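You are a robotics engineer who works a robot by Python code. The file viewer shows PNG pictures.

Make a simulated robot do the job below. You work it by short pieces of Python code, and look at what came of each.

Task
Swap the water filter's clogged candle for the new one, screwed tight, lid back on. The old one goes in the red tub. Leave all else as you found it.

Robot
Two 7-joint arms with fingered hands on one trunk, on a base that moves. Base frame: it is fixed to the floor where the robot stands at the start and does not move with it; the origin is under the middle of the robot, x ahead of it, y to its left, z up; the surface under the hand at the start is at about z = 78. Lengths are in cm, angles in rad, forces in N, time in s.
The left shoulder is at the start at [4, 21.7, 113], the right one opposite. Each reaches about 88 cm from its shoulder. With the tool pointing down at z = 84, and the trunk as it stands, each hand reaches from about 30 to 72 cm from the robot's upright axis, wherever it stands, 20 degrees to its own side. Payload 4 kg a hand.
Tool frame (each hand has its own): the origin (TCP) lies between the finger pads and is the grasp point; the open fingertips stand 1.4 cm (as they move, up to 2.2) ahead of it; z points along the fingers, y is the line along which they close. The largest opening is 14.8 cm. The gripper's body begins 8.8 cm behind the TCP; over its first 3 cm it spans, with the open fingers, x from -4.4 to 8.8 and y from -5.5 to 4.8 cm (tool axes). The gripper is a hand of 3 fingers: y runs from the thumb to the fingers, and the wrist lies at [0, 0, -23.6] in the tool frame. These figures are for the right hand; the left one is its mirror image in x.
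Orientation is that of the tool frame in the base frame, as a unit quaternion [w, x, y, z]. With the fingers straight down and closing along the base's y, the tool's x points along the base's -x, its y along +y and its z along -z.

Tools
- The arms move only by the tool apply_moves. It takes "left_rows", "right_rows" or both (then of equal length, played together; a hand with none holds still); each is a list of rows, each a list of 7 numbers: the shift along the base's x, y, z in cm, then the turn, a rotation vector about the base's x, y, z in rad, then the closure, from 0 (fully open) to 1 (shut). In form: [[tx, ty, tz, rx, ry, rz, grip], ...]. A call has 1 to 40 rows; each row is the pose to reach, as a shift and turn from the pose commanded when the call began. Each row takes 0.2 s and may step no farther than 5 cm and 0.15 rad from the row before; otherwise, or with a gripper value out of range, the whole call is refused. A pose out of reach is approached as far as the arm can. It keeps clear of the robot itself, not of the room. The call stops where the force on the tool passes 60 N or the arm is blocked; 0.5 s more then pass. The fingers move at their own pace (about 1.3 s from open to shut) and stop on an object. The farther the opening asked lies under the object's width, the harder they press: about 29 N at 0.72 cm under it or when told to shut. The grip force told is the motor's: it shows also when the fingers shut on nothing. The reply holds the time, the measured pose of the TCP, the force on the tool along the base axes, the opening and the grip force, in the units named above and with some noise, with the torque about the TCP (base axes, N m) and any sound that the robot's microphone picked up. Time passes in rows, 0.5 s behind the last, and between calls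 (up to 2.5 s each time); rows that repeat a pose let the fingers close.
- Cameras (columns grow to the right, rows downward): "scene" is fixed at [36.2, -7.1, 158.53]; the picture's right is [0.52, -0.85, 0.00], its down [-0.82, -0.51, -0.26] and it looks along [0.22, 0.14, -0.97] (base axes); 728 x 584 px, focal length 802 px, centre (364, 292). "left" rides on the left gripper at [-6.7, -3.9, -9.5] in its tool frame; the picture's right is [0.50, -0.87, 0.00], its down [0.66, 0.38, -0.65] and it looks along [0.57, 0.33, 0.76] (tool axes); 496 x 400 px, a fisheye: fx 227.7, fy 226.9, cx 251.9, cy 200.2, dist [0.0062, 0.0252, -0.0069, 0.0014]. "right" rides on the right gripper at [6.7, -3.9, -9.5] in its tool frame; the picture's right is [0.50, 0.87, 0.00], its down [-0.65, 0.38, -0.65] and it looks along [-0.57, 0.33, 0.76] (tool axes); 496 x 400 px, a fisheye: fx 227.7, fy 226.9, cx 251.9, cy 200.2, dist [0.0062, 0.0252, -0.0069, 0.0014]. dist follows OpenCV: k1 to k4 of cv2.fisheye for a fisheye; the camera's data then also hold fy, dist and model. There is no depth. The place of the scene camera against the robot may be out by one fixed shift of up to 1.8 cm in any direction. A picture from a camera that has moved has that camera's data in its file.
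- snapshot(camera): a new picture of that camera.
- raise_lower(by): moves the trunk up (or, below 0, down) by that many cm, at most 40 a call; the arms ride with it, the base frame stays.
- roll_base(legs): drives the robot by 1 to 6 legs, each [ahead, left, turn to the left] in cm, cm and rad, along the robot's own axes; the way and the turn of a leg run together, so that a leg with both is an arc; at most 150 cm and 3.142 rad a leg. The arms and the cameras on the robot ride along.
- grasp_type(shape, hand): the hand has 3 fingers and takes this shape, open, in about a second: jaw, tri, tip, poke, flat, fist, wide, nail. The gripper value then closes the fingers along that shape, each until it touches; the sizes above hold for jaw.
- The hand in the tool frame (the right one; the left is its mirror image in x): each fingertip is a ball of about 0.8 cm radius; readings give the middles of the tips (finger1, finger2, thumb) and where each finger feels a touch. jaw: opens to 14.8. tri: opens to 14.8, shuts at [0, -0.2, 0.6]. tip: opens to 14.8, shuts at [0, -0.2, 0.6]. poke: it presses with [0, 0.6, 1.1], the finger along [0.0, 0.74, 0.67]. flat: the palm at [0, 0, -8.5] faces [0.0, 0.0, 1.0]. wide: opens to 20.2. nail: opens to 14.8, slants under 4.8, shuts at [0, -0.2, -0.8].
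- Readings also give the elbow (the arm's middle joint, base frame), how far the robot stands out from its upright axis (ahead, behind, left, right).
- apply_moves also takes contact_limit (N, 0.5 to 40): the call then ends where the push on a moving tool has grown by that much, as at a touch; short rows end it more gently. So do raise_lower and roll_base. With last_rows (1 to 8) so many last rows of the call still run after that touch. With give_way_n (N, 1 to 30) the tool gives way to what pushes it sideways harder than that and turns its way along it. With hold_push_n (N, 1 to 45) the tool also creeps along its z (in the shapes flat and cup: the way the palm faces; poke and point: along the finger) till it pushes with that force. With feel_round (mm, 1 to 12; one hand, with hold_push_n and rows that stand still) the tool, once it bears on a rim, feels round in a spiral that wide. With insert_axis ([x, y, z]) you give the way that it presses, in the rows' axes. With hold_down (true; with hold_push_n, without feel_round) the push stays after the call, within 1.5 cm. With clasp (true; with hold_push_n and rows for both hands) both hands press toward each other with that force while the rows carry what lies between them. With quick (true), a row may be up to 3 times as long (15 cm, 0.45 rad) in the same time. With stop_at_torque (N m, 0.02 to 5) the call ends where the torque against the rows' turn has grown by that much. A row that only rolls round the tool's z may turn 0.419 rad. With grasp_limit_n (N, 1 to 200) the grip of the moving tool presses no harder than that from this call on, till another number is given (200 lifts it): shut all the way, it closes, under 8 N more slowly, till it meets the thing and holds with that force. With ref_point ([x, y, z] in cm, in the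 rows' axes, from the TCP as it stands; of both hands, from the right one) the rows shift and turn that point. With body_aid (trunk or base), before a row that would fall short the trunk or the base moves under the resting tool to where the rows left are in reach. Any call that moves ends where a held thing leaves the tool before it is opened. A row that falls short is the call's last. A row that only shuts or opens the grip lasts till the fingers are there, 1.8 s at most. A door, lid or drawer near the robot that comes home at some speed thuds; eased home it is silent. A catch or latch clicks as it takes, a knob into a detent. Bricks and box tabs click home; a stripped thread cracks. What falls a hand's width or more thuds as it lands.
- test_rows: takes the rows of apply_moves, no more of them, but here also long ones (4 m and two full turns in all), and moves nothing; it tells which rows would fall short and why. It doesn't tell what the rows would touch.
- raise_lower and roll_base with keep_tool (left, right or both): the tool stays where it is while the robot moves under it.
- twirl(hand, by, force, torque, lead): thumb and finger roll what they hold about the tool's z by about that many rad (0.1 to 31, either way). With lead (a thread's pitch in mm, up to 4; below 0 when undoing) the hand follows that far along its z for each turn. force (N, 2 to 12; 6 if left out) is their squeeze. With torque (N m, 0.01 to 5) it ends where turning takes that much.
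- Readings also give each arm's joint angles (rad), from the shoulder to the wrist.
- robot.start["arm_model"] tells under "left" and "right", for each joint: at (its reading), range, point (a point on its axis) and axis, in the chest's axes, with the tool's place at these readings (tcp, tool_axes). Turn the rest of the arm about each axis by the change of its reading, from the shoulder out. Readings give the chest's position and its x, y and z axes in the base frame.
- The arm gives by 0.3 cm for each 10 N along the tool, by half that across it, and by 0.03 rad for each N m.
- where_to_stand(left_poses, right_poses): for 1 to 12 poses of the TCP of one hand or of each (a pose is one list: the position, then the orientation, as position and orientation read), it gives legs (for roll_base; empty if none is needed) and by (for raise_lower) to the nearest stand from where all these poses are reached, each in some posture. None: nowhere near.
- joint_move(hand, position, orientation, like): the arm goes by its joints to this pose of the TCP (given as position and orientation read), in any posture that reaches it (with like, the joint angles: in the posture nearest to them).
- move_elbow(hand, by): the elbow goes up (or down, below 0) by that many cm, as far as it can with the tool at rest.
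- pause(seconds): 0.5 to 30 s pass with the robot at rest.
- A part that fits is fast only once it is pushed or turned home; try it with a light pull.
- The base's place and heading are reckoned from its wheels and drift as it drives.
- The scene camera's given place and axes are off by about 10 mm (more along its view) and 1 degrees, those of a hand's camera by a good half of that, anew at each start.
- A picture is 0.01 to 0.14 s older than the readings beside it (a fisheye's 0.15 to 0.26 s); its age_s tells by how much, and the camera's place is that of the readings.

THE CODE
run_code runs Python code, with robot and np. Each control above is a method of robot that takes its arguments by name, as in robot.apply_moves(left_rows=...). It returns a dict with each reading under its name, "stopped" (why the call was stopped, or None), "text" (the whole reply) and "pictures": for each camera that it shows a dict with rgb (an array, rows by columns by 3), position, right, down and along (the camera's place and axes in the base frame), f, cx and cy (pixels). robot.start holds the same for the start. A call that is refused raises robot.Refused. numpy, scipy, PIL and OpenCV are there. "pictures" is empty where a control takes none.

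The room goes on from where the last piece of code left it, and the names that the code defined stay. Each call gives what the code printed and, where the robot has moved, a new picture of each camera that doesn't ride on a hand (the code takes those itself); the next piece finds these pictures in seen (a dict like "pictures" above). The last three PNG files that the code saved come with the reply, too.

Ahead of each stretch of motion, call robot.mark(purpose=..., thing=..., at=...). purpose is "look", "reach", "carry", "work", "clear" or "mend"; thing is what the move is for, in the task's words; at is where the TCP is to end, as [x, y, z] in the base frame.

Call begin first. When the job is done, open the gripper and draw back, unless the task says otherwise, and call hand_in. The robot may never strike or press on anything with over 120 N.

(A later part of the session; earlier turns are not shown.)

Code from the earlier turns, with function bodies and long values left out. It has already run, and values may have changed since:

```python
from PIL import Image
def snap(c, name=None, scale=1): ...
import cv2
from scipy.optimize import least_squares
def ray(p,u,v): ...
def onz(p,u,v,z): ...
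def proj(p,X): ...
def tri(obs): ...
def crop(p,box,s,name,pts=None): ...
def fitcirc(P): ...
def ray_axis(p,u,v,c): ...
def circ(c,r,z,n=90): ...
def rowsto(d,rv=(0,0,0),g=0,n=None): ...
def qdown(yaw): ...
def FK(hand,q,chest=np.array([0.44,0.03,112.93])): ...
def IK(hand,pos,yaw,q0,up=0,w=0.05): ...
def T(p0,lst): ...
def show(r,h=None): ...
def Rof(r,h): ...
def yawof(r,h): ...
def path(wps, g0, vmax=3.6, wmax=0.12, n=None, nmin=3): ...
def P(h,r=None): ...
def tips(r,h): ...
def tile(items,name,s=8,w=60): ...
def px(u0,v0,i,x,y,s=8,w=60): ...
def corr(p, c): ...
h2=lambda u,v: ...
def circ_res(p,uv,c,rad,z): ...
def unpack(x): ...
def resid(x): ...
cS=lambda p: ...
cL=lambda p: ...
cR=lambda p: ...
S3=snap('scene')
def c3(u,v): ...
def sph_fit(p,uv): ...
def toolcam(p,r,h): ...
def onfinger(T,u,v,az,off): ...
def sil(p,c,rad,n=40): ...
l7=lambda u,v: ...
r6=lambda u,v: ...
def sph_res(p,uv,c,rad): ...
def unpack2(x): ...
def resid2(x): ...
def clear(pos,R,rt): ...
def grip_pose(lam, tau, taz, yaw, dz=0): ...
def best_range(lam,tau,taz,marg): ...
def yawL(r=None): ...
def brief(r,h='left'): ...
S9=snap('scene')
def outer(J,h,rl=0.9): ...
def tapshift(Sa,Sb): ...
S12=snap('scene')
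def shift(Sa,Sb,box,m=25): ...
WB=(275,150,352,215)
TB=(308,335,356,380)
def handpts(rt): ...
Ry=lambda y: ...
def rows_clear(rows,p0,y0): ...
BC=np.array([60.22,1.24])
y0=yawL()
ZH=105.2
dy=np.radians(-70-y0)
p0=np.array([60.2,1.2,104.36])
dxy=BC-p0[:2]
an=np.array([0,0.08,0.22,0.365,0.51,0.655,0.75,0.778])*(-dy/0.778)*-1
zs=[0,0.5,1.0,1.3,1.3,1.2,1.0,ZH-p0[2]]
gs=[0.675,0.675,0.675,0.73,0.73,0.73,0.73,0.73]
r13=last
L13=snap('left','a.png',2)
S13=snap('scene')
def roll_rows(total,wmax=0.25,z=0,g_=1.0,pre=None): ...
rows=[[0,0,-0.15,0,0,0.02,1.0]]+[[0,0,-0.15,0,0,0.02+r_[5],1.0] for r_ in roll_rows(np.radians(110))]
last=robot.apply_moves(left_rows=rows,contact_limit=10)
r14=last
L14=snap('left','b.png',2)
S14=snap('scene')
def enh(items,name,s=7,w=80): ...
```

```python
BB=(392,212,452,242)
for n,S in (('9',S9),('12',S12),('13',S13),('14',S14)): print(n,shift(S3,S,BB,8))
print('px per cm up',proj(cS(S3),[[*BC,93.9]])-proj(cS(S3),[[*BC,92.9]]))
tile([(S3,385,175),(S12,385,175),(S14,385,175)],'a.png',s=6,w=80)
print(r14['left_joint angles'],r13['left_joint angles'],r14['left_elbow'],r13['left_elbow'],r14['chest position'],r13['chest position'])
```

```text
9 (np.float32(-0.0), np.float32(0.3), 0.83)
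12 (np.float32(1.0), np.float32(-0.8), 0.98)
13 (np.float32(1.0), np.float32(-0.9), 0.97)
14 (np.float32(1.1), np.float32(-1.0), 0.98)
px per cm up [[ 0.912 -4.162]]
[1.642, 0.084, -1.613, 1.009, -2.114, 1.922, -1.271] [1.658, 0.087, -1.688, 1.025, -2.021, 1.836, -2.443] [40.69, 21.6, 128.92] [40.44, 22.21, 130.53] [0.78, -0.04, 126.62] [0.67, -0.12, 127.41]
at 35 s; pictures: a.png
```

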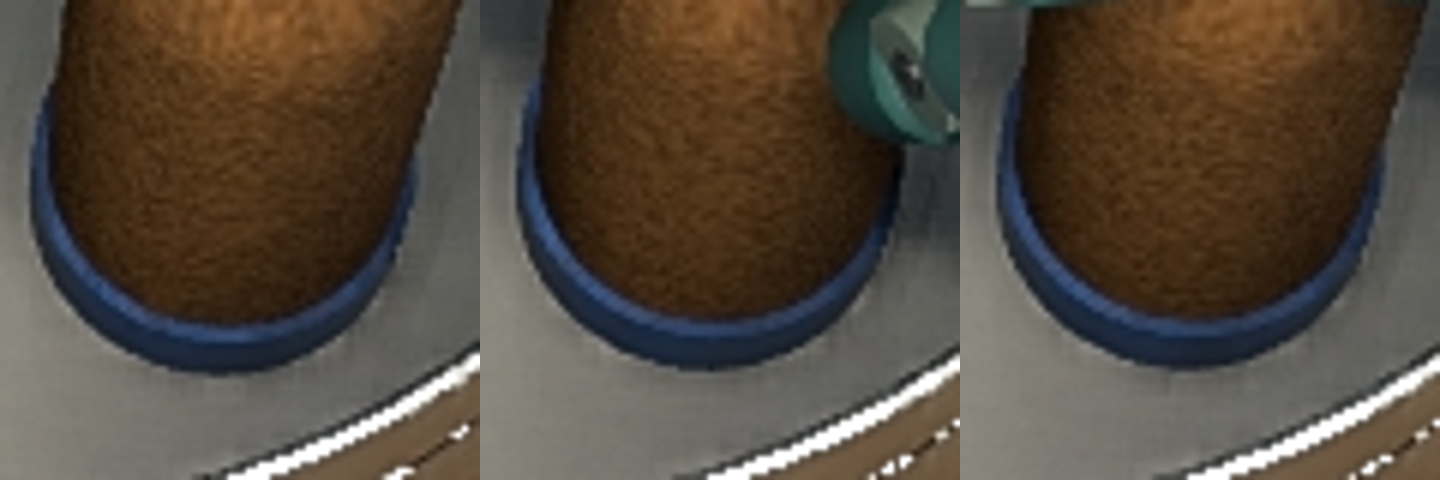

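```python
rows=roll_rows(np.radians(228-yawL()),0.22); print(len(rows),robot.test_rows(left_rows=rows)['text'].split('\n')[0])
robot.mark(purpose='work',thing='clogged candle',at=[*BC,105.6])
last=robot.apply_moves(left_rows=rows,hold_push_n=6,stop_at_torque=0.35); brief(last); r15=last
L15=snap('left','b.png',2); S15=snap('scene'); print('white',shift(S3,S15,WB),'tap',shift(S3,S15,TB),'brown',shift(S3,S15,BB,8),last['chest position'])
enh([(L13,212,120),(L15,212,120)],'a.png')
```

```text
21 every row is in reach
t 39.8 pos [60.28, 1.06, 105.73] yaw -132.4 tilt [0.006 0.001] F [2.1, -3.5, 5.9] None T [-0.08, -0.01, -0.04] w 2.8 gf 5.2
   tips [[-1.68, 0.86, 0.48], [1.67, 1.04, 0.48], [0.0, -1.8, 0.31]] touch [[-1.55, 0.99, 1.27], [1.69, 0.66, 1.4], [-0.09, -1.61, 1.09]] q7 2.484 stopped None
white (np.float32(0.9), np.float32(0.1), 0.99) tap (np.float32(0.1), np.float32(-0.0), 0.98) brown (np.float32(1.3), np.float32(-1.1), 0.85) [0.72, -0.34, 126.57]
at 40 s; pictures: scene, b.png, a.png
```

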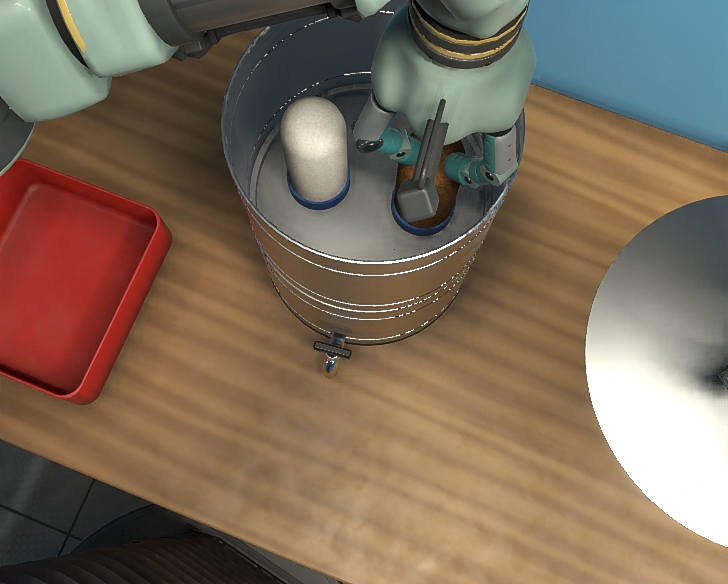

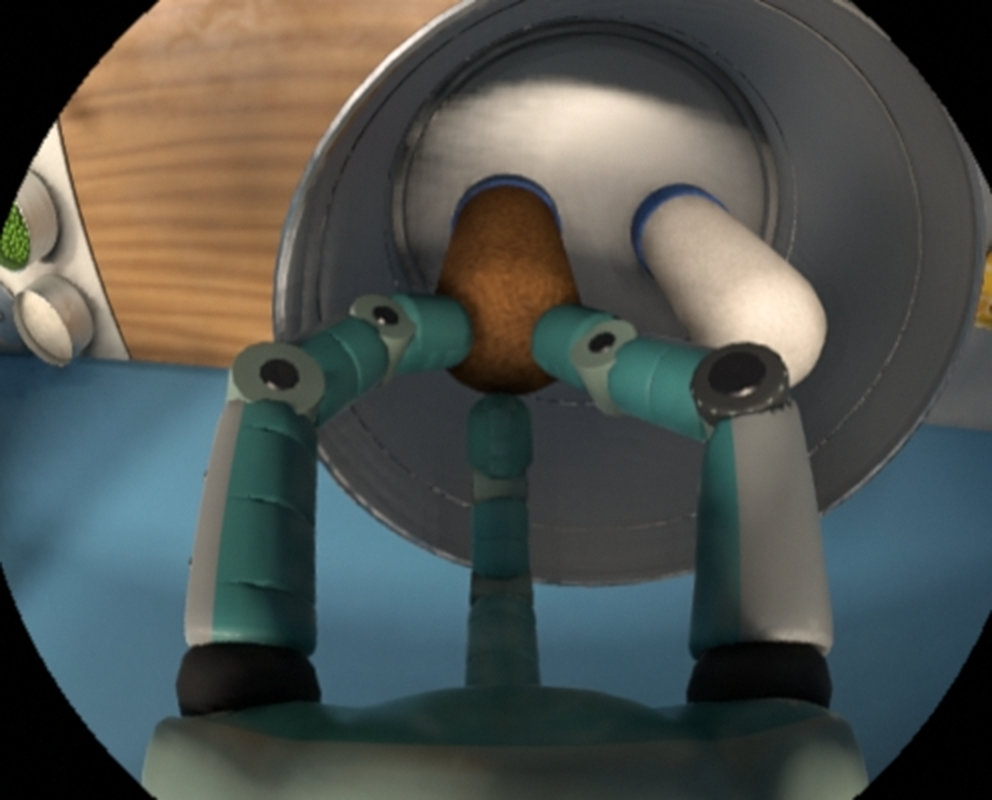

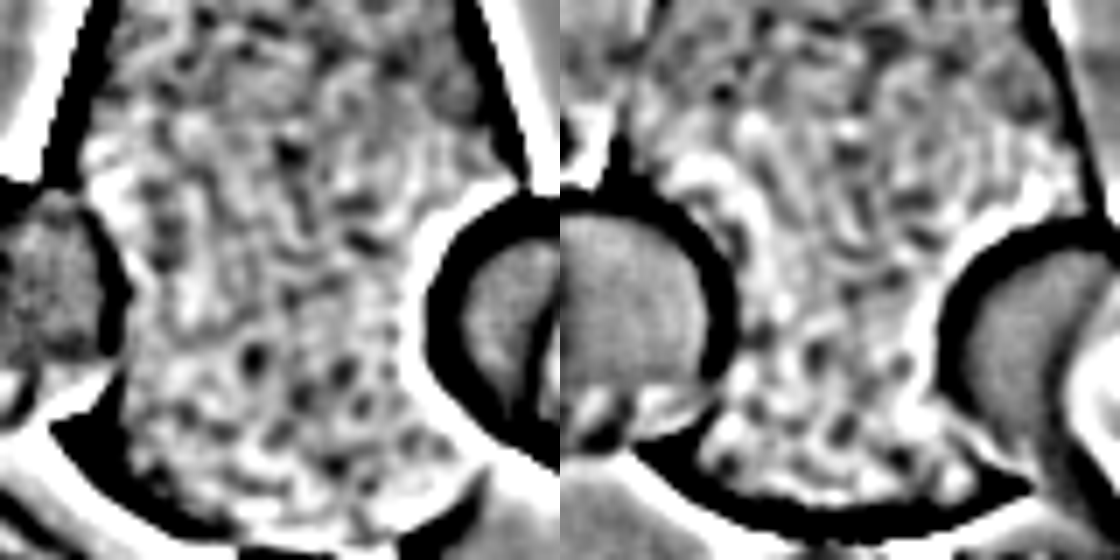

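```python
print(onz(cS(S3),422+1.2,207-0.8,93)-onz(cS(S3),422,207,93))
BC=np.array([60.29,1.21]); FC=np.array([58.92,5.63])
for z in (103.4,103.1,102.8,102.4):
    print(z,[(y,clear(np.array([*BC,z]),Ry(y),[3.6]*3).round(2)) for y in (192,197,202)])
p0=np.array([60.28,1.12,105.68]); y0=227.6; dxy=BC-p0[:2]; dy=np.radians(197-y0)
ZL=103.1
rows=[[0,0,0.15,0,0,-0.03,0.74],[*(dxy*.5),0.3,0,0,-0.16,0.74],[*dxy,0.3,0,0,-0.30,0.68],[*dxy,0.0,0,0,-0.44,0.615],[*dxy,-0.8,0,0,dy,0.615],[*dxy,-1.7,0,0,dy,0.615],[*dxy,-2.3,0,0,dy,0.615],[*dxy,ZL-p0[2],0,0,dy,0.615]]
print(rows_clear(rows,p0,y0))
```

```text
[ 0.118 -0.048  0.   ]
103.4 [(192, array([0.54, 0.08, 7.83])), (197, array([0.31, 0.29, 7.91])), (202, array([0.1 , 0.52, 7.85]))]
103.1 [(192, array([0.47, 0.01, 7.8 ])), (197, array([0.24, 0.22, 7.89])), (202, array([0.03, 0.45, 7.82]))]
102.8 [(192, array([ 0.4 , -0.05,  7.78])), (197, array([0.18, 0.16, 7.87])), (202, array([-0.04,  0.38,  7.8 ]))]
102.4 [(192, array([ 0.35, -0.12,  7.77])), (197, array([0.12, 0.1 , 7.86])), (202, array([-0.1 ,  0.33,  7.79]))]
[0.484 0.742 0.702 0.587 0.602 0.403 0.266 0.205]
at 40 s; pictures: none, as the robot has not moved
```

```python
ZL=103.2
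rows=[[0,0,0.15,0,0,-0.03,0.74],[*(dxy*.5),0.3,0,0,-0.16,0.74],[*dxy,0.3,0,0,-0.30,0.68],[*dxy,0.0,0,0,-0.44,0.63],[*dxy,-0.7,0,0,dy,0.63],[*dxy,-1.5,0,0,dy,0.63],[*dxy,-2.1,0,0,dy,0.63],[*dxy,ZL-p0[2],0,0,dy,0.63]]
robot.mark(purpose='reach',thing='clogged candle',at=[*BC,ZL])
last=robot.apply_moves(left_rows=rows,contact_limit=10); brief(last)
if last['stopped'] is None:
    last=robot.apply_moves(left_rows=[[0,0,0,0,0,0,1.0]],grasp_limit_n=20); brief(last)
r16=last
L16=snap('left','b.png',2); S16=snap('scene'); print('white',shift(S3,S16,WB),'tap',shift(S3,S16,TB),'brown',shift(S3,S16,BB,8),last['chest position'])
```

```text
t 42.2 pos [60.24, 1.46, 102.89] yaw -162.6 tilt [0.003 0.007] F [0.0, 0.4, 0.3] None T [0.01, 0.0, -0.03] w 5.48 gf 0.0
   tips [[-3.09, 1.82, 0.58], [3.06, 1.78, 0.61], [0.04, -3.55, 0.63]] touch None q7 2.101 stopped None
t 43.8 pos [60.14, 1.29, 102.82] yaw -162.8 tilt [0.003 0.007] F [-0.7, -0.1, -0.5] [-0.47, -0.45, -0.02] T [0.01, 0.04, -0.06] w 4.41 gf 19.7
   tips [[-2.66, 1.56, 0.63], [2.64, 1.48, 0.44], [-0.07, -2.69, 0.52]] touch [[-2.18, 1.3, 0.56], [2.2, 1.15, 0.5], [-0.09, -2.22, 0.51]] q7 2.101 stopped None
white (np.float32(-6.4), np.float32(-20.0), 0.77) tap (np.float32(0.1), np.float32(-0.0), 0.98) brown (np.float32(0.8), np.float32(-1.3), 0.76) [0.66, -0.13, 126.75]
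at 44 s; pictures: scene, b.png
```

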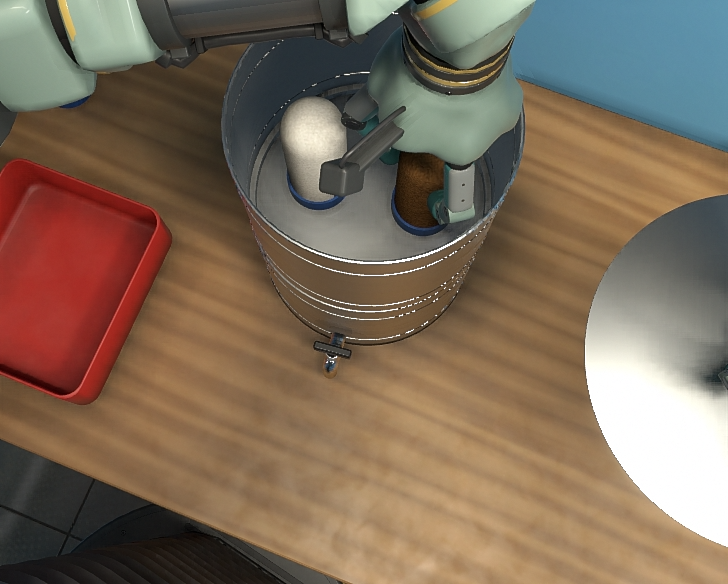

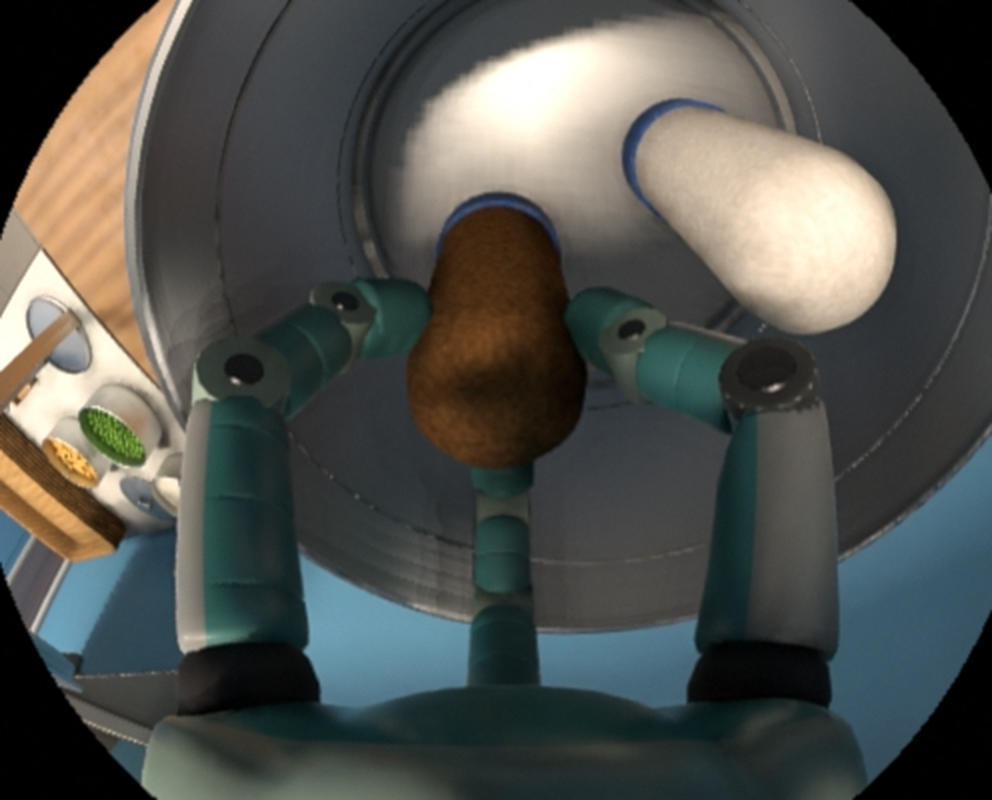

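```python
robot.mark(purpose='work',thing='clogged candle',at=[60.15,1.3,103.7])
last=robot.apply_moves(left_rows=[[0,0,z,0,0,0,1.0] for z in (0.12,0.24,0.36,0.48,0.6,0.75,0.9,0.9,0.9)],contact_limit=5); brief(last); r17=last
L17=snap('left','b.png',2); S17=snap('scene'); 
WB2=(283,170,322,215); RB=(225,170,300,270)
print('white',shift(S16,S17,WB2,8),'rim',shift(S16,S17,RB,8),'tap',shift(S3,S17,TB),'brown',shift(S16,S17,(392,212,432,242),8),last['chest position'])
```

```text
t 45.1 pos [60.23, 1.39, 102.83] yaw -162.8 tilt [0.005 0.007] F [1.2, 0.6, -0.1] None T [-0.03, 0.02, -0.03] w 4.41 gf 20.4
   tips [[-2.55, 1.5, 0.69], [2.64, 1.48, 0.44], [-0.07, -2.69, 0.52]] touch [[-2.13, 1.35, 0.59], [2.14, 1.22, 0.51], [-0.1, -2.15, 0.44]] q7 2.101 stopped stopped in row 4 (left hand): the force on the tool changed by as much as was asked; the commanded pose now lies on the row's line, as far along as the tool got
    stopped in row 4 (left hand): the force on the tool changed by as much as was asked; the commanded pose now lies on the row's line, as far along as the tool got
white (np.float32(0.2), np.float32(-0.8), 0.97) rim (np.float32(0.7), np.float32(-0.9), 0.92) tap (np.float32(0.1), np.float32(-0.0), 0.98) brown (np.float32(-0.1), np.float32(-1.8), 0.98) [0.7, -0.11, 126.75]
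at 45 s; pictures: scene, b.png
```

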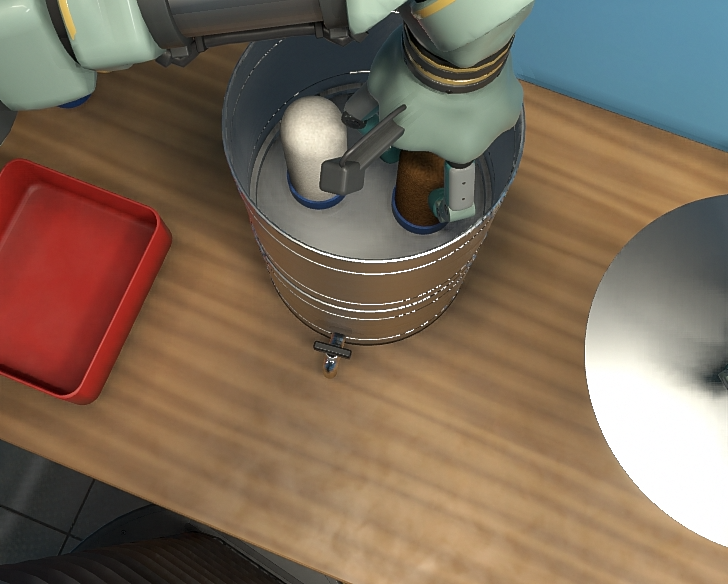

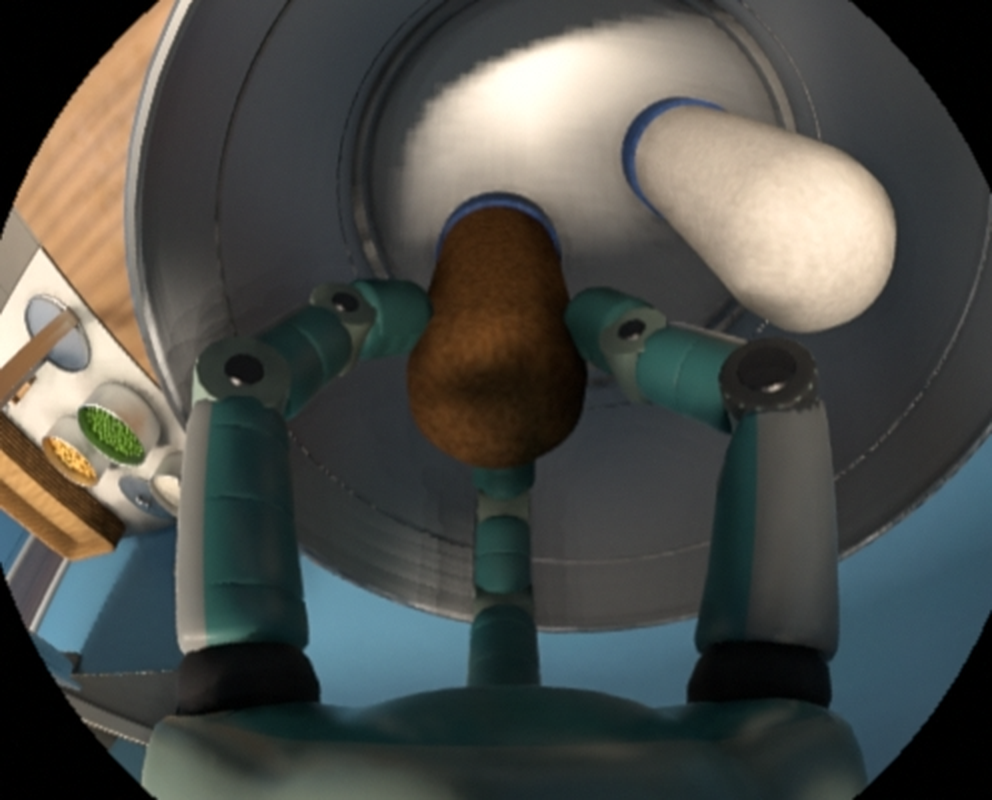

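```python
dF=onz(cS(S3),422,207-1.0,93)-onz(cS(S3),422,207,93); print(dF)
BC=np.array([60.33,1.22]); FC=np.array([58.99,5.64])
def wind(p0,y0,y1,zback,zend,gopen,gback,gend,w=0.36,zfirst=None):
    # let go, rise, roll back clear of the rim, come down again
    tot=np.radians(y1-y0); sg=np.sign(tot); dxy=BC-p0[:2]; up=zback-p0[2]; rows=[[0,0,0,0,0,0,gopen]]
    k=max(2,int(np.ceil(up/1.2)))
    for i in range(1,k+1):
        z=up*i/k; zz=p0[2]+z
        rows.append([*(dxy*i/k),z,0,0,sg*(0.1 if i==k else 0),gopen if zz<105.0 else gback])
    a0=0.1; a1=abs(tot)-0.12
    for r_ in roll_rows(a1-a0,w): rows.append([*dxy,up,0,0,sg*(a0+r_[5]),gback])
    dn=zend-zback; k=max(2,int(np.ceil(-dn/0.9)))
    for i in range(1,k+1): rows.append([*dxy,up+dn*i/k,0,0,tot,gend])
    return rows
p0=np.array([60.23,1.36,102.85]); y0=197.2
rows=wind(p0,y0,-76,107.3,105.55,0.63,0.74,0.74); print(len(rows),rows_clear(rows,p0,y0))
robot.mark(purpose='work',thing='clogged candle',at=[*BC,105.55])
last=robot.apply_moves(left_rows=rows+[rows[-1][:6]+[1.0]],grasp_limit_n=12); brief(last); r18=last
L18=snap('left','b.png',2); S18=snap('scene'); print('white',shift(S3,S18,WB),'tap',shift(S3,S18,TB),'brown',shift(S3,S18,BB,8),last['chest position'])
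```

```text
[0.077 0.048 0.   ]
22 [0.293 0.526 1.235 1.534 1.857 1.673 1.368 1.141 1.108 1.272 1.635 2.212 1.9   1.643 1.593 1.749 2.112 1.89  1.52  1.387 0.734 0.405]
t 51.7 pos [60.29, 1.15, 105.51] yaw -76.0 tilt [-0.     0.003] F [-0.7, 0.8, 2.4] None T [0.05, -0.04, -0.06] w 2.71 gf 5.3
   tips [[-1.81, 1.1, 0.54], [1.95, 1.1, 0.49], [0.05, -2.0, 0.63]] touch [[-1.48, 1.17, 1.39], [1.83, 0.69, 1.43], [-0.05, -1.61, 0.97]] q7 -2.539 stopped None
white (np.float32(0.9), np.float32(-0.3), 0.98) tap (np.float32(0.1), np.float32(-0.0), 0.98) brown (np.float32(1.6), np.float32(-2.9), 0.96) [0.63, -0.1, 126.17]
at 52 s; pictures: scene, b.png
```

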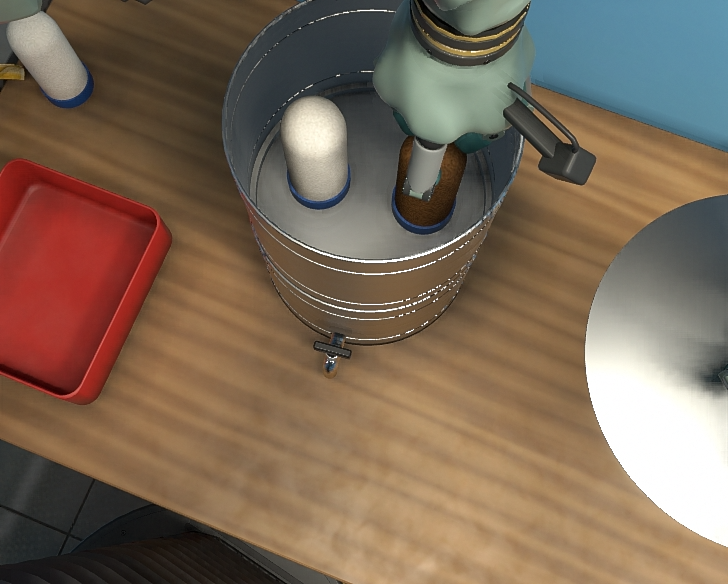

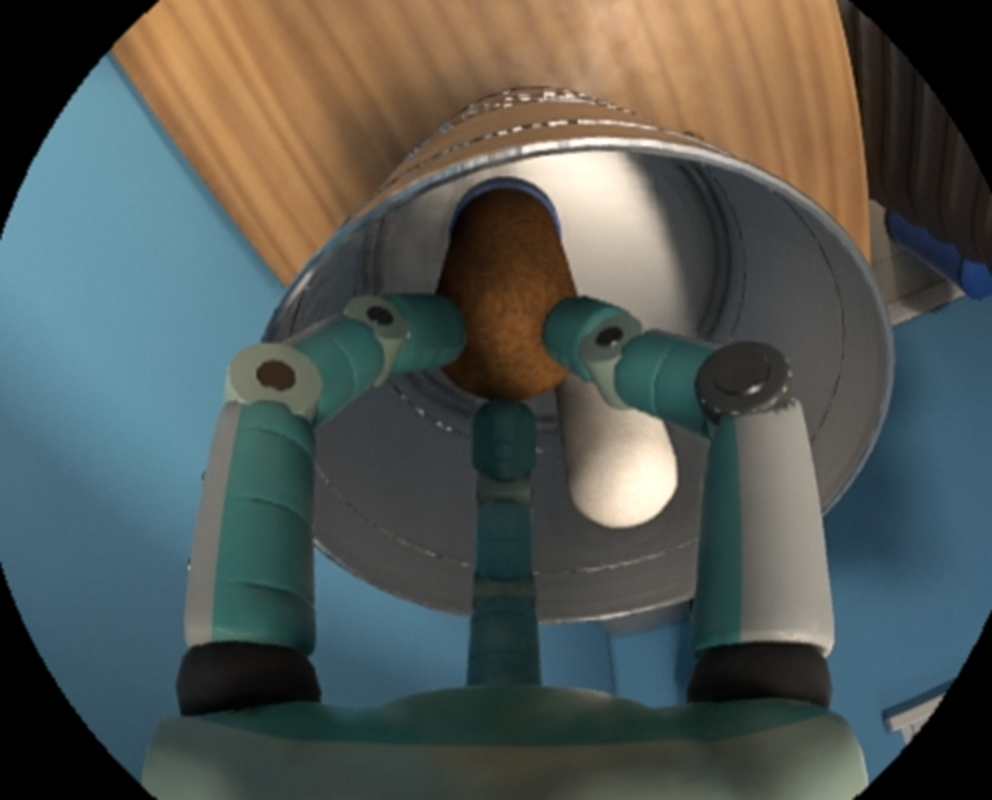

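```python
rows=roll_rows(np.radians(228+76),0.24); print(len(rows))
robot.mark(purpose='work',thing='clogged candle',at=[*BC,105.8])
last=robot.apply_moves(left_rows=rows,hold_push_n=6,stop_at_torque=0.35); brief(last); r19=last
L19=snap('left','b.png',2); S19=snap('scene'); print('white',shift(S3,S19,WB),'tap',shift(S3,S19,TB),'brown',shift(S15,S19,BB,8),shift(S3,S19,BB,8),last['chest position'])
enh([(L18,212,120),(L19,212,120)],'a.png')
tile([(S15,385,175),(S18,385,175),(S19,385,175)],'c.png',s=6,w=80)
```

```text
25
t 57.3 pos [60.25, 1.08, 105.74] yaw -132.2 tilt [0.007 0.005] F [1.3, -0.1, 6.3] None T [-0.03, 0.0, -0.05] w 2.59 gf 4.9
   tips [[-1.8, 0.99, 0.57], [1.82, 1.08, 0.51], [-0.06, -1.9, 0.5]] touch [[-1.54, 1.2, 1.35], [1.93, 0.75, 1.5], [0.04, -1.66, 1.0]] q7 2.648 stopped None
white (np.float32(1.0), np.float32(-0.4), 0.99) tap (np.float32(0.1), np.float32(-0.0), 0.98) brown (np.float32(0.6), np.float32(-1.9), 0.95) (np.float32(1.8), np.float32(-3.1), 0.83) [0.58, -0.12, 126.17]
at 57 s; pictures: scene, b.png, a.png, c.png
```

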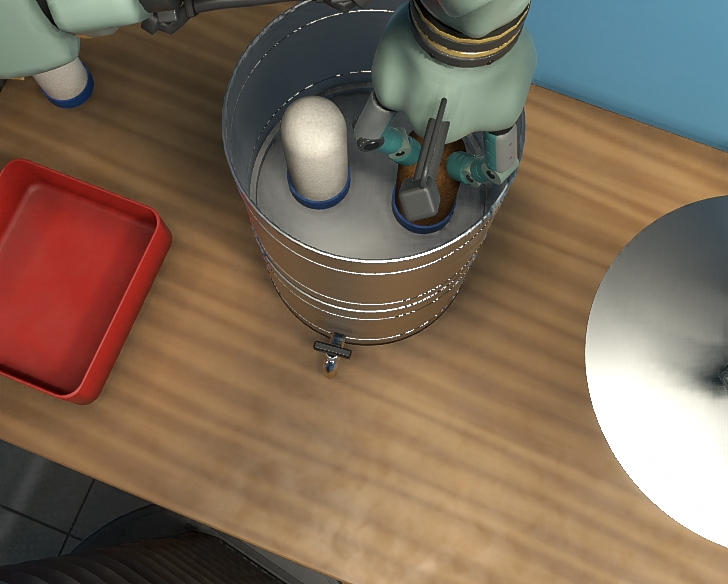

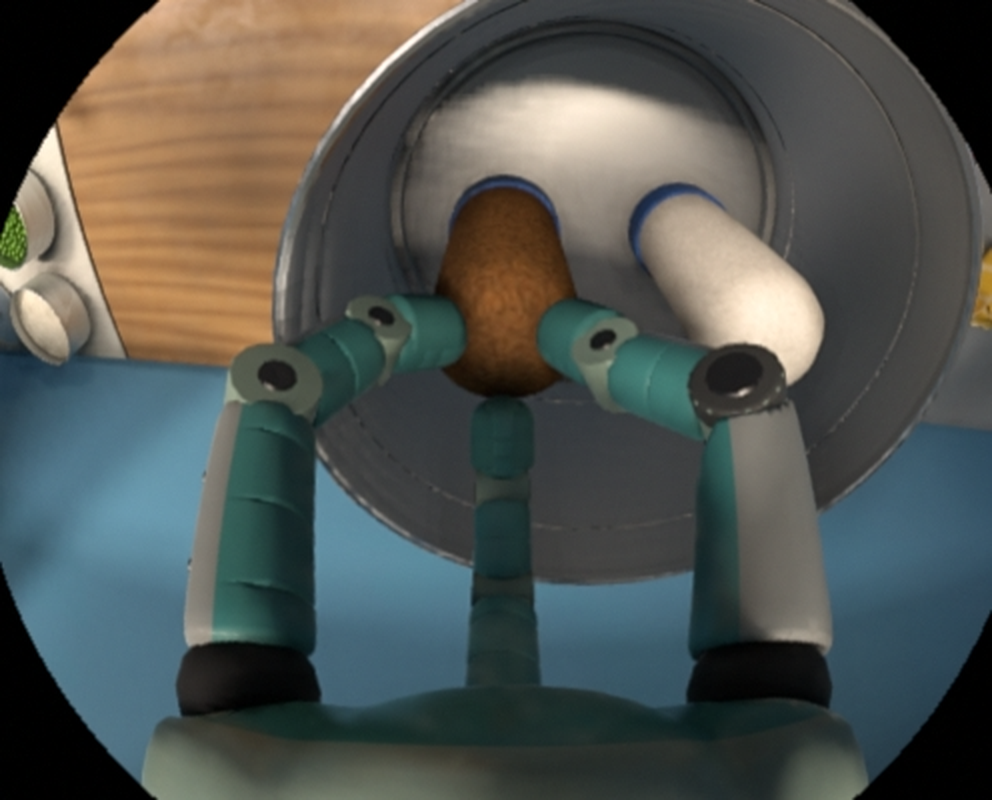

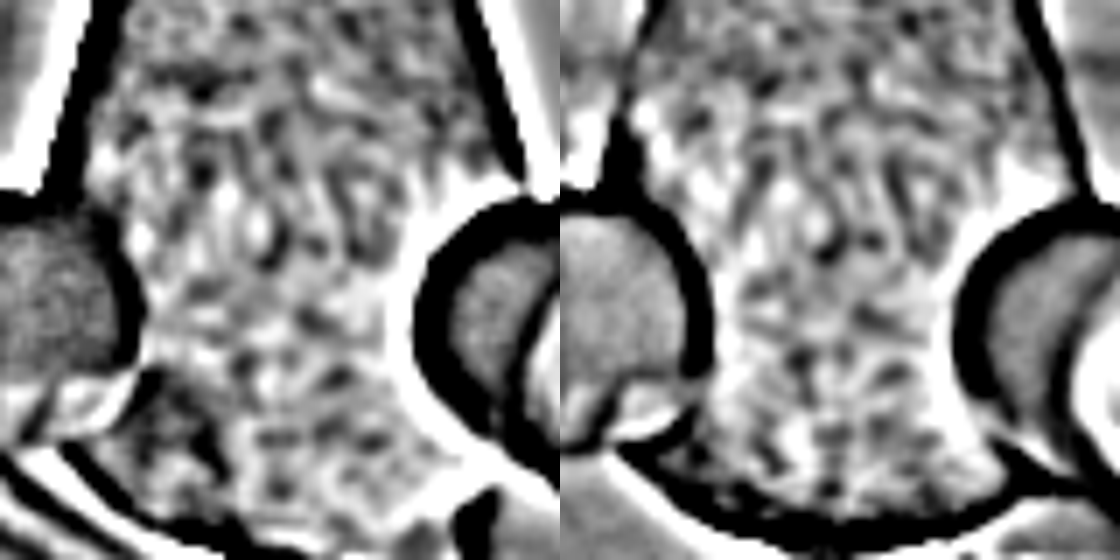

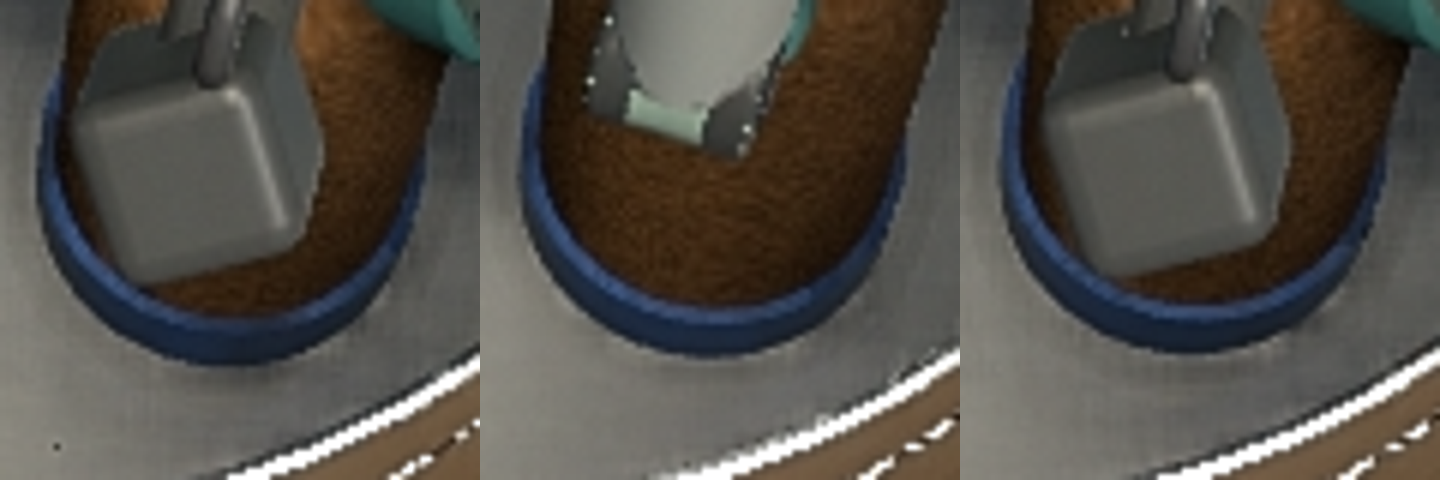

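```python
BC=np.array([60.38,1.17]); FC=np.array([59.02,5.62])
p0=np.array([60.22,1.22,105.42]); y0=227.8; dxy=BC-p0[:2]; dy=np.radians(197.3-y0); ZL=103.0
rows=[[0,0,0.3,0,0,-0.03,0.74],[*(dxy*.5),0.5,0,0,-0.16,0.74],[*dxy,0.5,0,0,-0.30,0.68],[*dxy,0.2,0,0,-0.44,0.63],[*dxy,-0.6,0,0,dy,0.63],[*dxy,-1.4,0,0,dy,0.63],[*dxy,-2.0,0,0,dy,0.63],[*dxy,ZL-p0[2],0,0,dy,0.63]]
robot.mark(purpose='reach',thing='clogged candle',at=[*BC,ZL])
last=robot.apply_moves(left_rows=rows,contact_limit=10); brief(last)
if last['stopped'] is None:
    last=robot.apply_moves(left_rows=[[0,0,0,0,0,0,1.0]],grasp_limit_n=20); brief(last)
    r20=last; L20=snap('left','a.png',2); S20=snap('scene')
    robot.mark(purpose='work',thing='clogged candle',at=[*BC,ZL+0.9])
    last=robot.apply_moves(left_rows=[[0,0,z,0,0,0,1.0] for z in (0.1,0.2,0.3,0.4,0.52,0.68,0.9,0.9,0.9)],contact_limit=4.5); brief(last); r21=last
    L21=snap('left','b.png',2); S21=snap('scene')
    print('white',shift(S20,S21,WB2,8),'rim',shift(S20,S21,RB,8),'tap',shift(S3,S21,TB),'brown',shift(S20,S21,(392,212,432,242),8),last['chest position'])
```

```text
t 59.8 pos [60.65, 1.13, 103.09] yaw -162.5 tilt [0.002 0.002] F [0.3, -0.9, -0.5] None T [0.03, -0.02, 0.02] w 5.5 gf 0.1
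   tips [[-3.08, 1.69, 0.57], [3.06, 1.83, 0.59], [0.01, -3.54, 0.58]] touch None q7 2.162 stopped None
t 60.8 pos [60.69, 1.09, 103.1] yaw -162.5 tilt [0.002 0.002] F [0.9, 0.6, 0.6] [0.0, 0.17, 0.12] T [0.04, -0.03, 0.0] w 4.64 gf 20.1
   tips [[-2.82, 1.59, 0.59], [2.42, 1.39, 0.64], [0.0, -3.18, 0.61]] touch [[-2.23, 1.24, 0.62], [1.88, 0.99, 0.54], [0.03, -2.62, 0.59]] q7 2.161 stopped None
t 62.2 pos [60.53, 1.05, 103.14] yaw -162.5 tilt [0.002 0.002] F [1.0, -0.4, -0.4] None T [0.0, 0.02, -0.07] w 4.49 gf 19.9
   tips [[-2.6, 1.53, 0.48], [2.27, 1.37, 0.55], [0.06, -3.04, 0.5]] touch [[-2.19, 1.35, 0.49], [1.81, 1.14, 0.5], [0.04, -2.53, 0.49]] q7 2.168 stopped stopped in row 5 (left hand): the force on the tool changed by as much as was asked; the commanded pose now lies on the row's line, as far along as the tool got
    stopped in row 5 (left hand): the force on the tool changed by as much as was asked; the commanded pose now lies on the row's line, as far along as the tool got
white (np.float32(-0.2), np.float32(0.3), 0.99) rim (np.float32(0.3), np.float32(0.7), 0.94) tap (np.float32(0.1), np.float32(-0.0), 0.98) brown (np.float32(0.2), np.float32(0.8), 0.99) [0.81, -0.15, 126.37]
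at 62 s; pictures: scene, a.png, b.png
```

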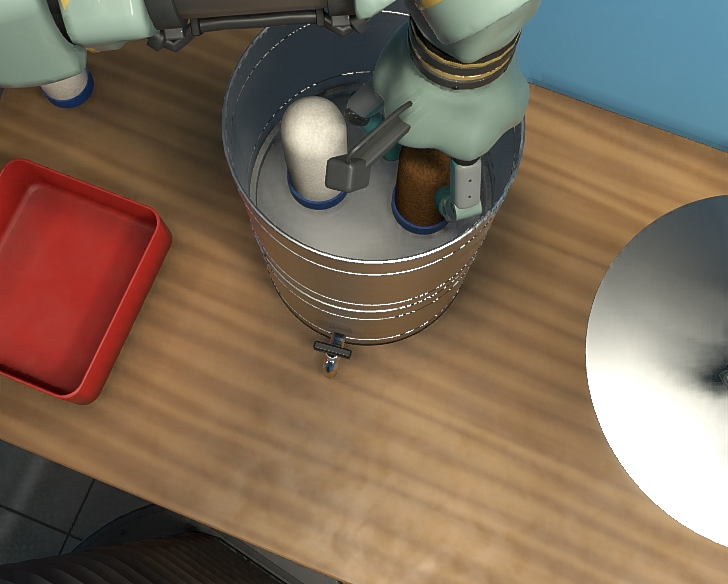

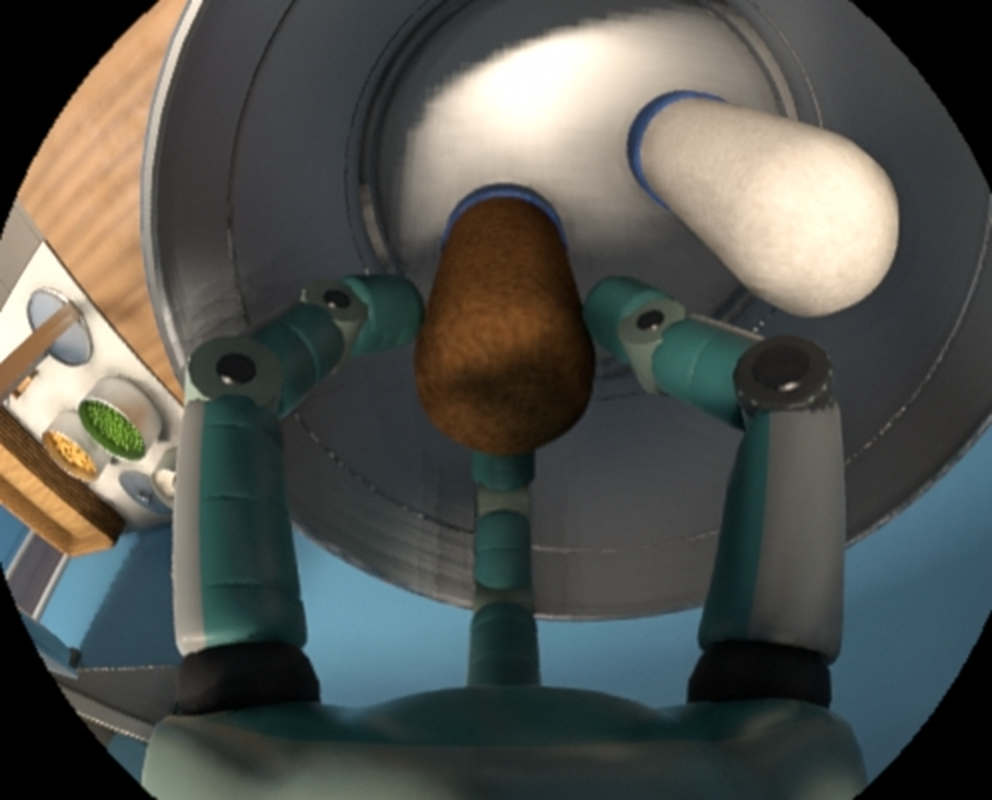

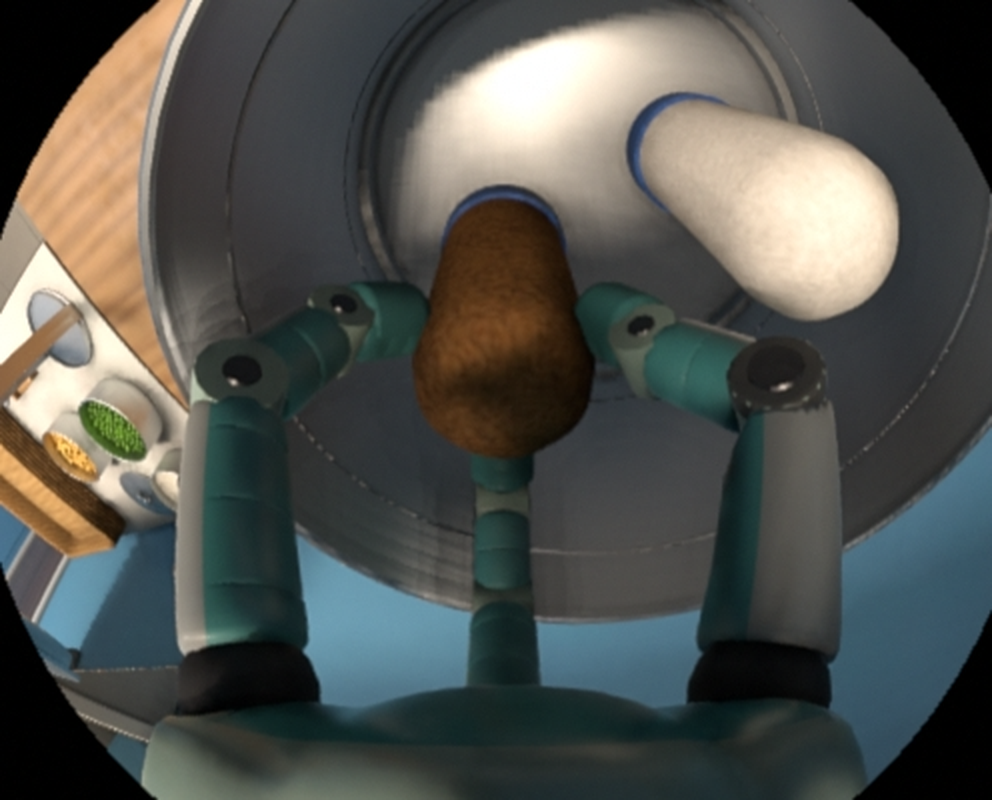

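```python
from scipy.ndimage import map_coordinates, gaussian_filter
def edge_pts(p,uv,nrm,chan,span=3.0,sign=0):
    img=gaussian_filter(chan(p['rgb'].astype(float)),0.6); t=np.arange(-span,span+1e-6,0.1); out=[]
    for q,n in zip(uv,nrm):
        v=map_coordinates(img,[q[1]+t*n[1],q[0]+t*n[0]],order=3); dv=np.gradient(v); dv=np.abs(dv) if sign==0 else sign*dv
        i=np.argmax(dv); w=np.clip(dv-0.5*dv[i],0,None); lo=i
        while lo>0 and w[lo-1]>0: lo-=1
        hi=i
        while hi<len(t)-1 and w[hi+1]>0: hi+=1
        tt=(t[lo:hi+1]*w[lo:hi+1]).sum()/max(w[lo:hi+1].sum(),1e-9); out.append(q+tt*n)
    return np.array(out)
def arc(p,c,rad,z,a0,a1,n=30):
    a=np.radians(np.linspace(a0,a1,n)); e=np.c_[np.cos(a),np.sin(a),0*a]
    X=np.array([c[0],c[1],z])+rad*e; uv=proj(p,X); tg=proj(p,X+0.01*np.c_[-e[:,1],e[:,0],0*a])-uv; nr=np.c_[tg[:,1],-tg[:,0]]; nr/=np.linalg.norm(nr,axis=1)[:,None]
    sg=np.sign(((proj(p,X+0.01*e)-uv)*nr).sum(1)); return uv,nr*sg[:,None]
blue=lambda I:I[...,2]-I[...,0]; lum=lambda I:I.mean(2)
def fit_fixed(p,uv,c0,rad,z):
    X=np.array([onz(p,u,v,z)[:2] for u,v in uv])
    s=least_squares(lambda c:np.linalg.norm(X-c,axis=1)-rad,c0,loss='cauchy',f_scale=0.03); return s.x,np.median(s.fun),np.median(np.abs(s.fun))
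def chamber(S):
    p=cS(S); out={}
    for n,c in (('b',np.array([60.3,1.25])),('w',np.array([57.5,10.0]))):
        for _ in range(2):
            uv,nr=arc(p,c,2.7,92.92,130,270); c,b,e=fit_fixed(p,edge_pts(S,uv,nr,lum,2.2,+1),c,2.7,92.92)
        out[n]=c; out[n+'e']=round(e,3)
    c=np.array([58.95,5.65])
    for _ in range(2):
        uv,nr=arc(p,c,10.51,106.76,60,330,120); c,b,e=fit_fixed(p,edge_pts(S,uv,nr,lambda I:I[...,0]-I[...,2],2.5,+1),c,10.51,106.76)
    out['rim']=c; out['re']=round(e,3)
    return out
for n,S in (('3',S3),('12',S12),('13',S13),('14',S14),('15',S15),('18',S18),('19',S19),('21',S21)):
    o=chamber(S); ex=2*o['rim']-o['w']; print(n,o,'resid along view',round((o['b']-ex)@np.array([0.94,0.33]),3),'dist',round(np.linalg.norm(o['b']-o['w']),3))
print('apparent shift per cm of rise',onz(cS(S3),*proj(cS(S3),[[60.3,1.25,93.92]])[0],92.92)-[60.3,1.25,92.92])
```

```text
3 {'b': array([60.126,  1.248]), 'be': np.float64(0.007), 'w': array([57.427, 10.012]), 'we': np.float64(0.007), 'rim': array([58.846,  5.68 ]), 're': np.float64(0.016)} resid along view -0.163 dist 9.171
12 {'b': array([60.24 ,  1.207]), 'be': np.float64(0.008), 'w': array([57.448,  9.94 ]), 'we': np.float64(0.007), 'rim': array([58.899,  5.63 ]), 're': np.float64(0.021)} resid along view -0.14 dist 9.168
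13 {'b': array([60.24 ,  1.206]), 'be': np.float64(0.007), 'w': array([57.448,  9.94 ]), 'we': np.float64(0.007), 'rim': array([58.893,  5.636]), 're': np.float64(0.017)} resid along view -0.135 dist 9.169
14 {'b': array([60.253,  1.212]), 'be': np.float64(0.007), 'w': array([57.449,  9.938]), 'we': np.float64(0.007), 'rim': array([58.896,  5.635]), 're': np.float64(0.018)} resid along view -0.124 dist 9.166
15 {'b': array([60.292,  1.224]), 'be': np.float64(0.007), 'w': array([57.451,  9.942]), 'we': np.float64(0.006), 'rim': array([58.898,  5.628]), 're': np.float64(0.022)} resid along view -0.08 dist 9.169
18 {'b': array([60.425,  1.266]), 'be': np.float64(0.008), 'w': array([57.501,  9.961]), 'we': np.float64(0.006), 'rim': array([58.989,  5.67 ]), 're': np.float64(0.014)} resid along view -0.085 dist 9.173
19 {'b': array([60.472,  1.285]), 'be': np.float64(0.005), 'w': array([57.5 ,  9.96]), 'we': np.float64(0.006), 'rim': array([58.993,  5.665]), 're': np.float64(0.016)} resid along view -0.041 dist 9.169
21 {'b': array([60.413,  1.261]), 'be': np.float64(0.006), 'w': array([57.474,  9.947]), 'we': np.float64(0.007), 'rim': array([58.953,  5.638]), 're': np.float64(0.02)} resid along view -0.041 dist 9.171
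apparent shift per cm of rise [0.367 0.133 0.   ]
at 62 s; pictures: none, as the robot has not moved
```

```python
def show_ch(S,name=''):
    o=chamber(S); ex=2*o['rim']-o['w']; rise=((o['b']-ex)@np.array([0.94,0.33])+0.163)/0.39
    print(name,'b',o['b'],'w',o['w'],'rim',o['rim'],'err',o['be'],o['we'],o['re'],'rise %.3f'%rise); return o
BC=np.array([60.37,1.18]); FC=np.array([58.99,5.63])
p0=np.array([60.53,1.07,103.14]); y0=197.5
rows=wind(p0,y0,-78,107.3,105.65,0.63,0.74,0.74); print(len(rows),rows_clear(rows,p0,y0).min())
robot.mark(purpose='work',thing='clogged candle',at=[*BC,105.65])
last=robot.apply_moves(left_rows=rows+[rows[-1][:6]+[1.0]],grasp_limit_n=12); brief(last); r22=last
L22=snap('left'); S22=snap('scene'); o22=show_ch(S22)
if last['stopped'] is None and all(t is not None for t in last['left_touch']):
    rows=roll_rows(np.radians(228+78),0.26)
    last=robot.apply_moves(left_rows=rows,hold_push_n=5,stop_at_torque=0.35); brief(last); r23=last
    L23=snap('left','b.png',2); S23=snap('scene'); o23=show_ch(S23); print('rise in stroke',np.linalg.norm(o23['b']-o22['b'])/0.39)
    enh([(L22,212,120),(L23,212,120)],'a.png')
```

```text
22 0.06072025015489191
t 68.8 pos [60.36, 1.1, 105.72] yaw -77.8 tilt [-0.002  0.007] F [0.3, 0.9, 3.9] None T [-0.03, 0.01, 0.03] w 2.55 gf 5.1
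   tips [[-1.92, 1.08, 0.62], [1.71, 0.98, 0.63], [0.02, -2.01, 0.6]] touch [[-1.95, 0.71, 1.36], [1.43, 1.2, 1.38], [0.1, -1.57, 1.02]] q7 -2.564 stopped None
 b [60.416  1.259] w [57.475  9.946] rim [58.95  5.65] err 0.009 0.006 0.018 rise 0.314
t 74.0 pos [60.38, 1.21, 106.07] yaw -132.2 tilt [0.005 0.002] F [0.4, -1.8, 4.2] None T [0.02, 0.03, -0.01] w 2.43 gf 4.6
   tips [[-1.72, 1.02, 0.51], [1.71, 0.98, 0.63], [0.01, -1.65, 0.48]] touch [[-1.38, 1.18, 1.46], [1.63, 0.6, 1.38], [-0.13, -1.59, 1.21]] q7 2.693 stopped None
 b [60.466  1.277] w [57.476  9.949] rim [58.956  5.647] err 0.006 0.006 0.018 rise 0.430
rise in stroke 0.13711744952832206
at 74 s; pictures: scene, b.png, a.png
```

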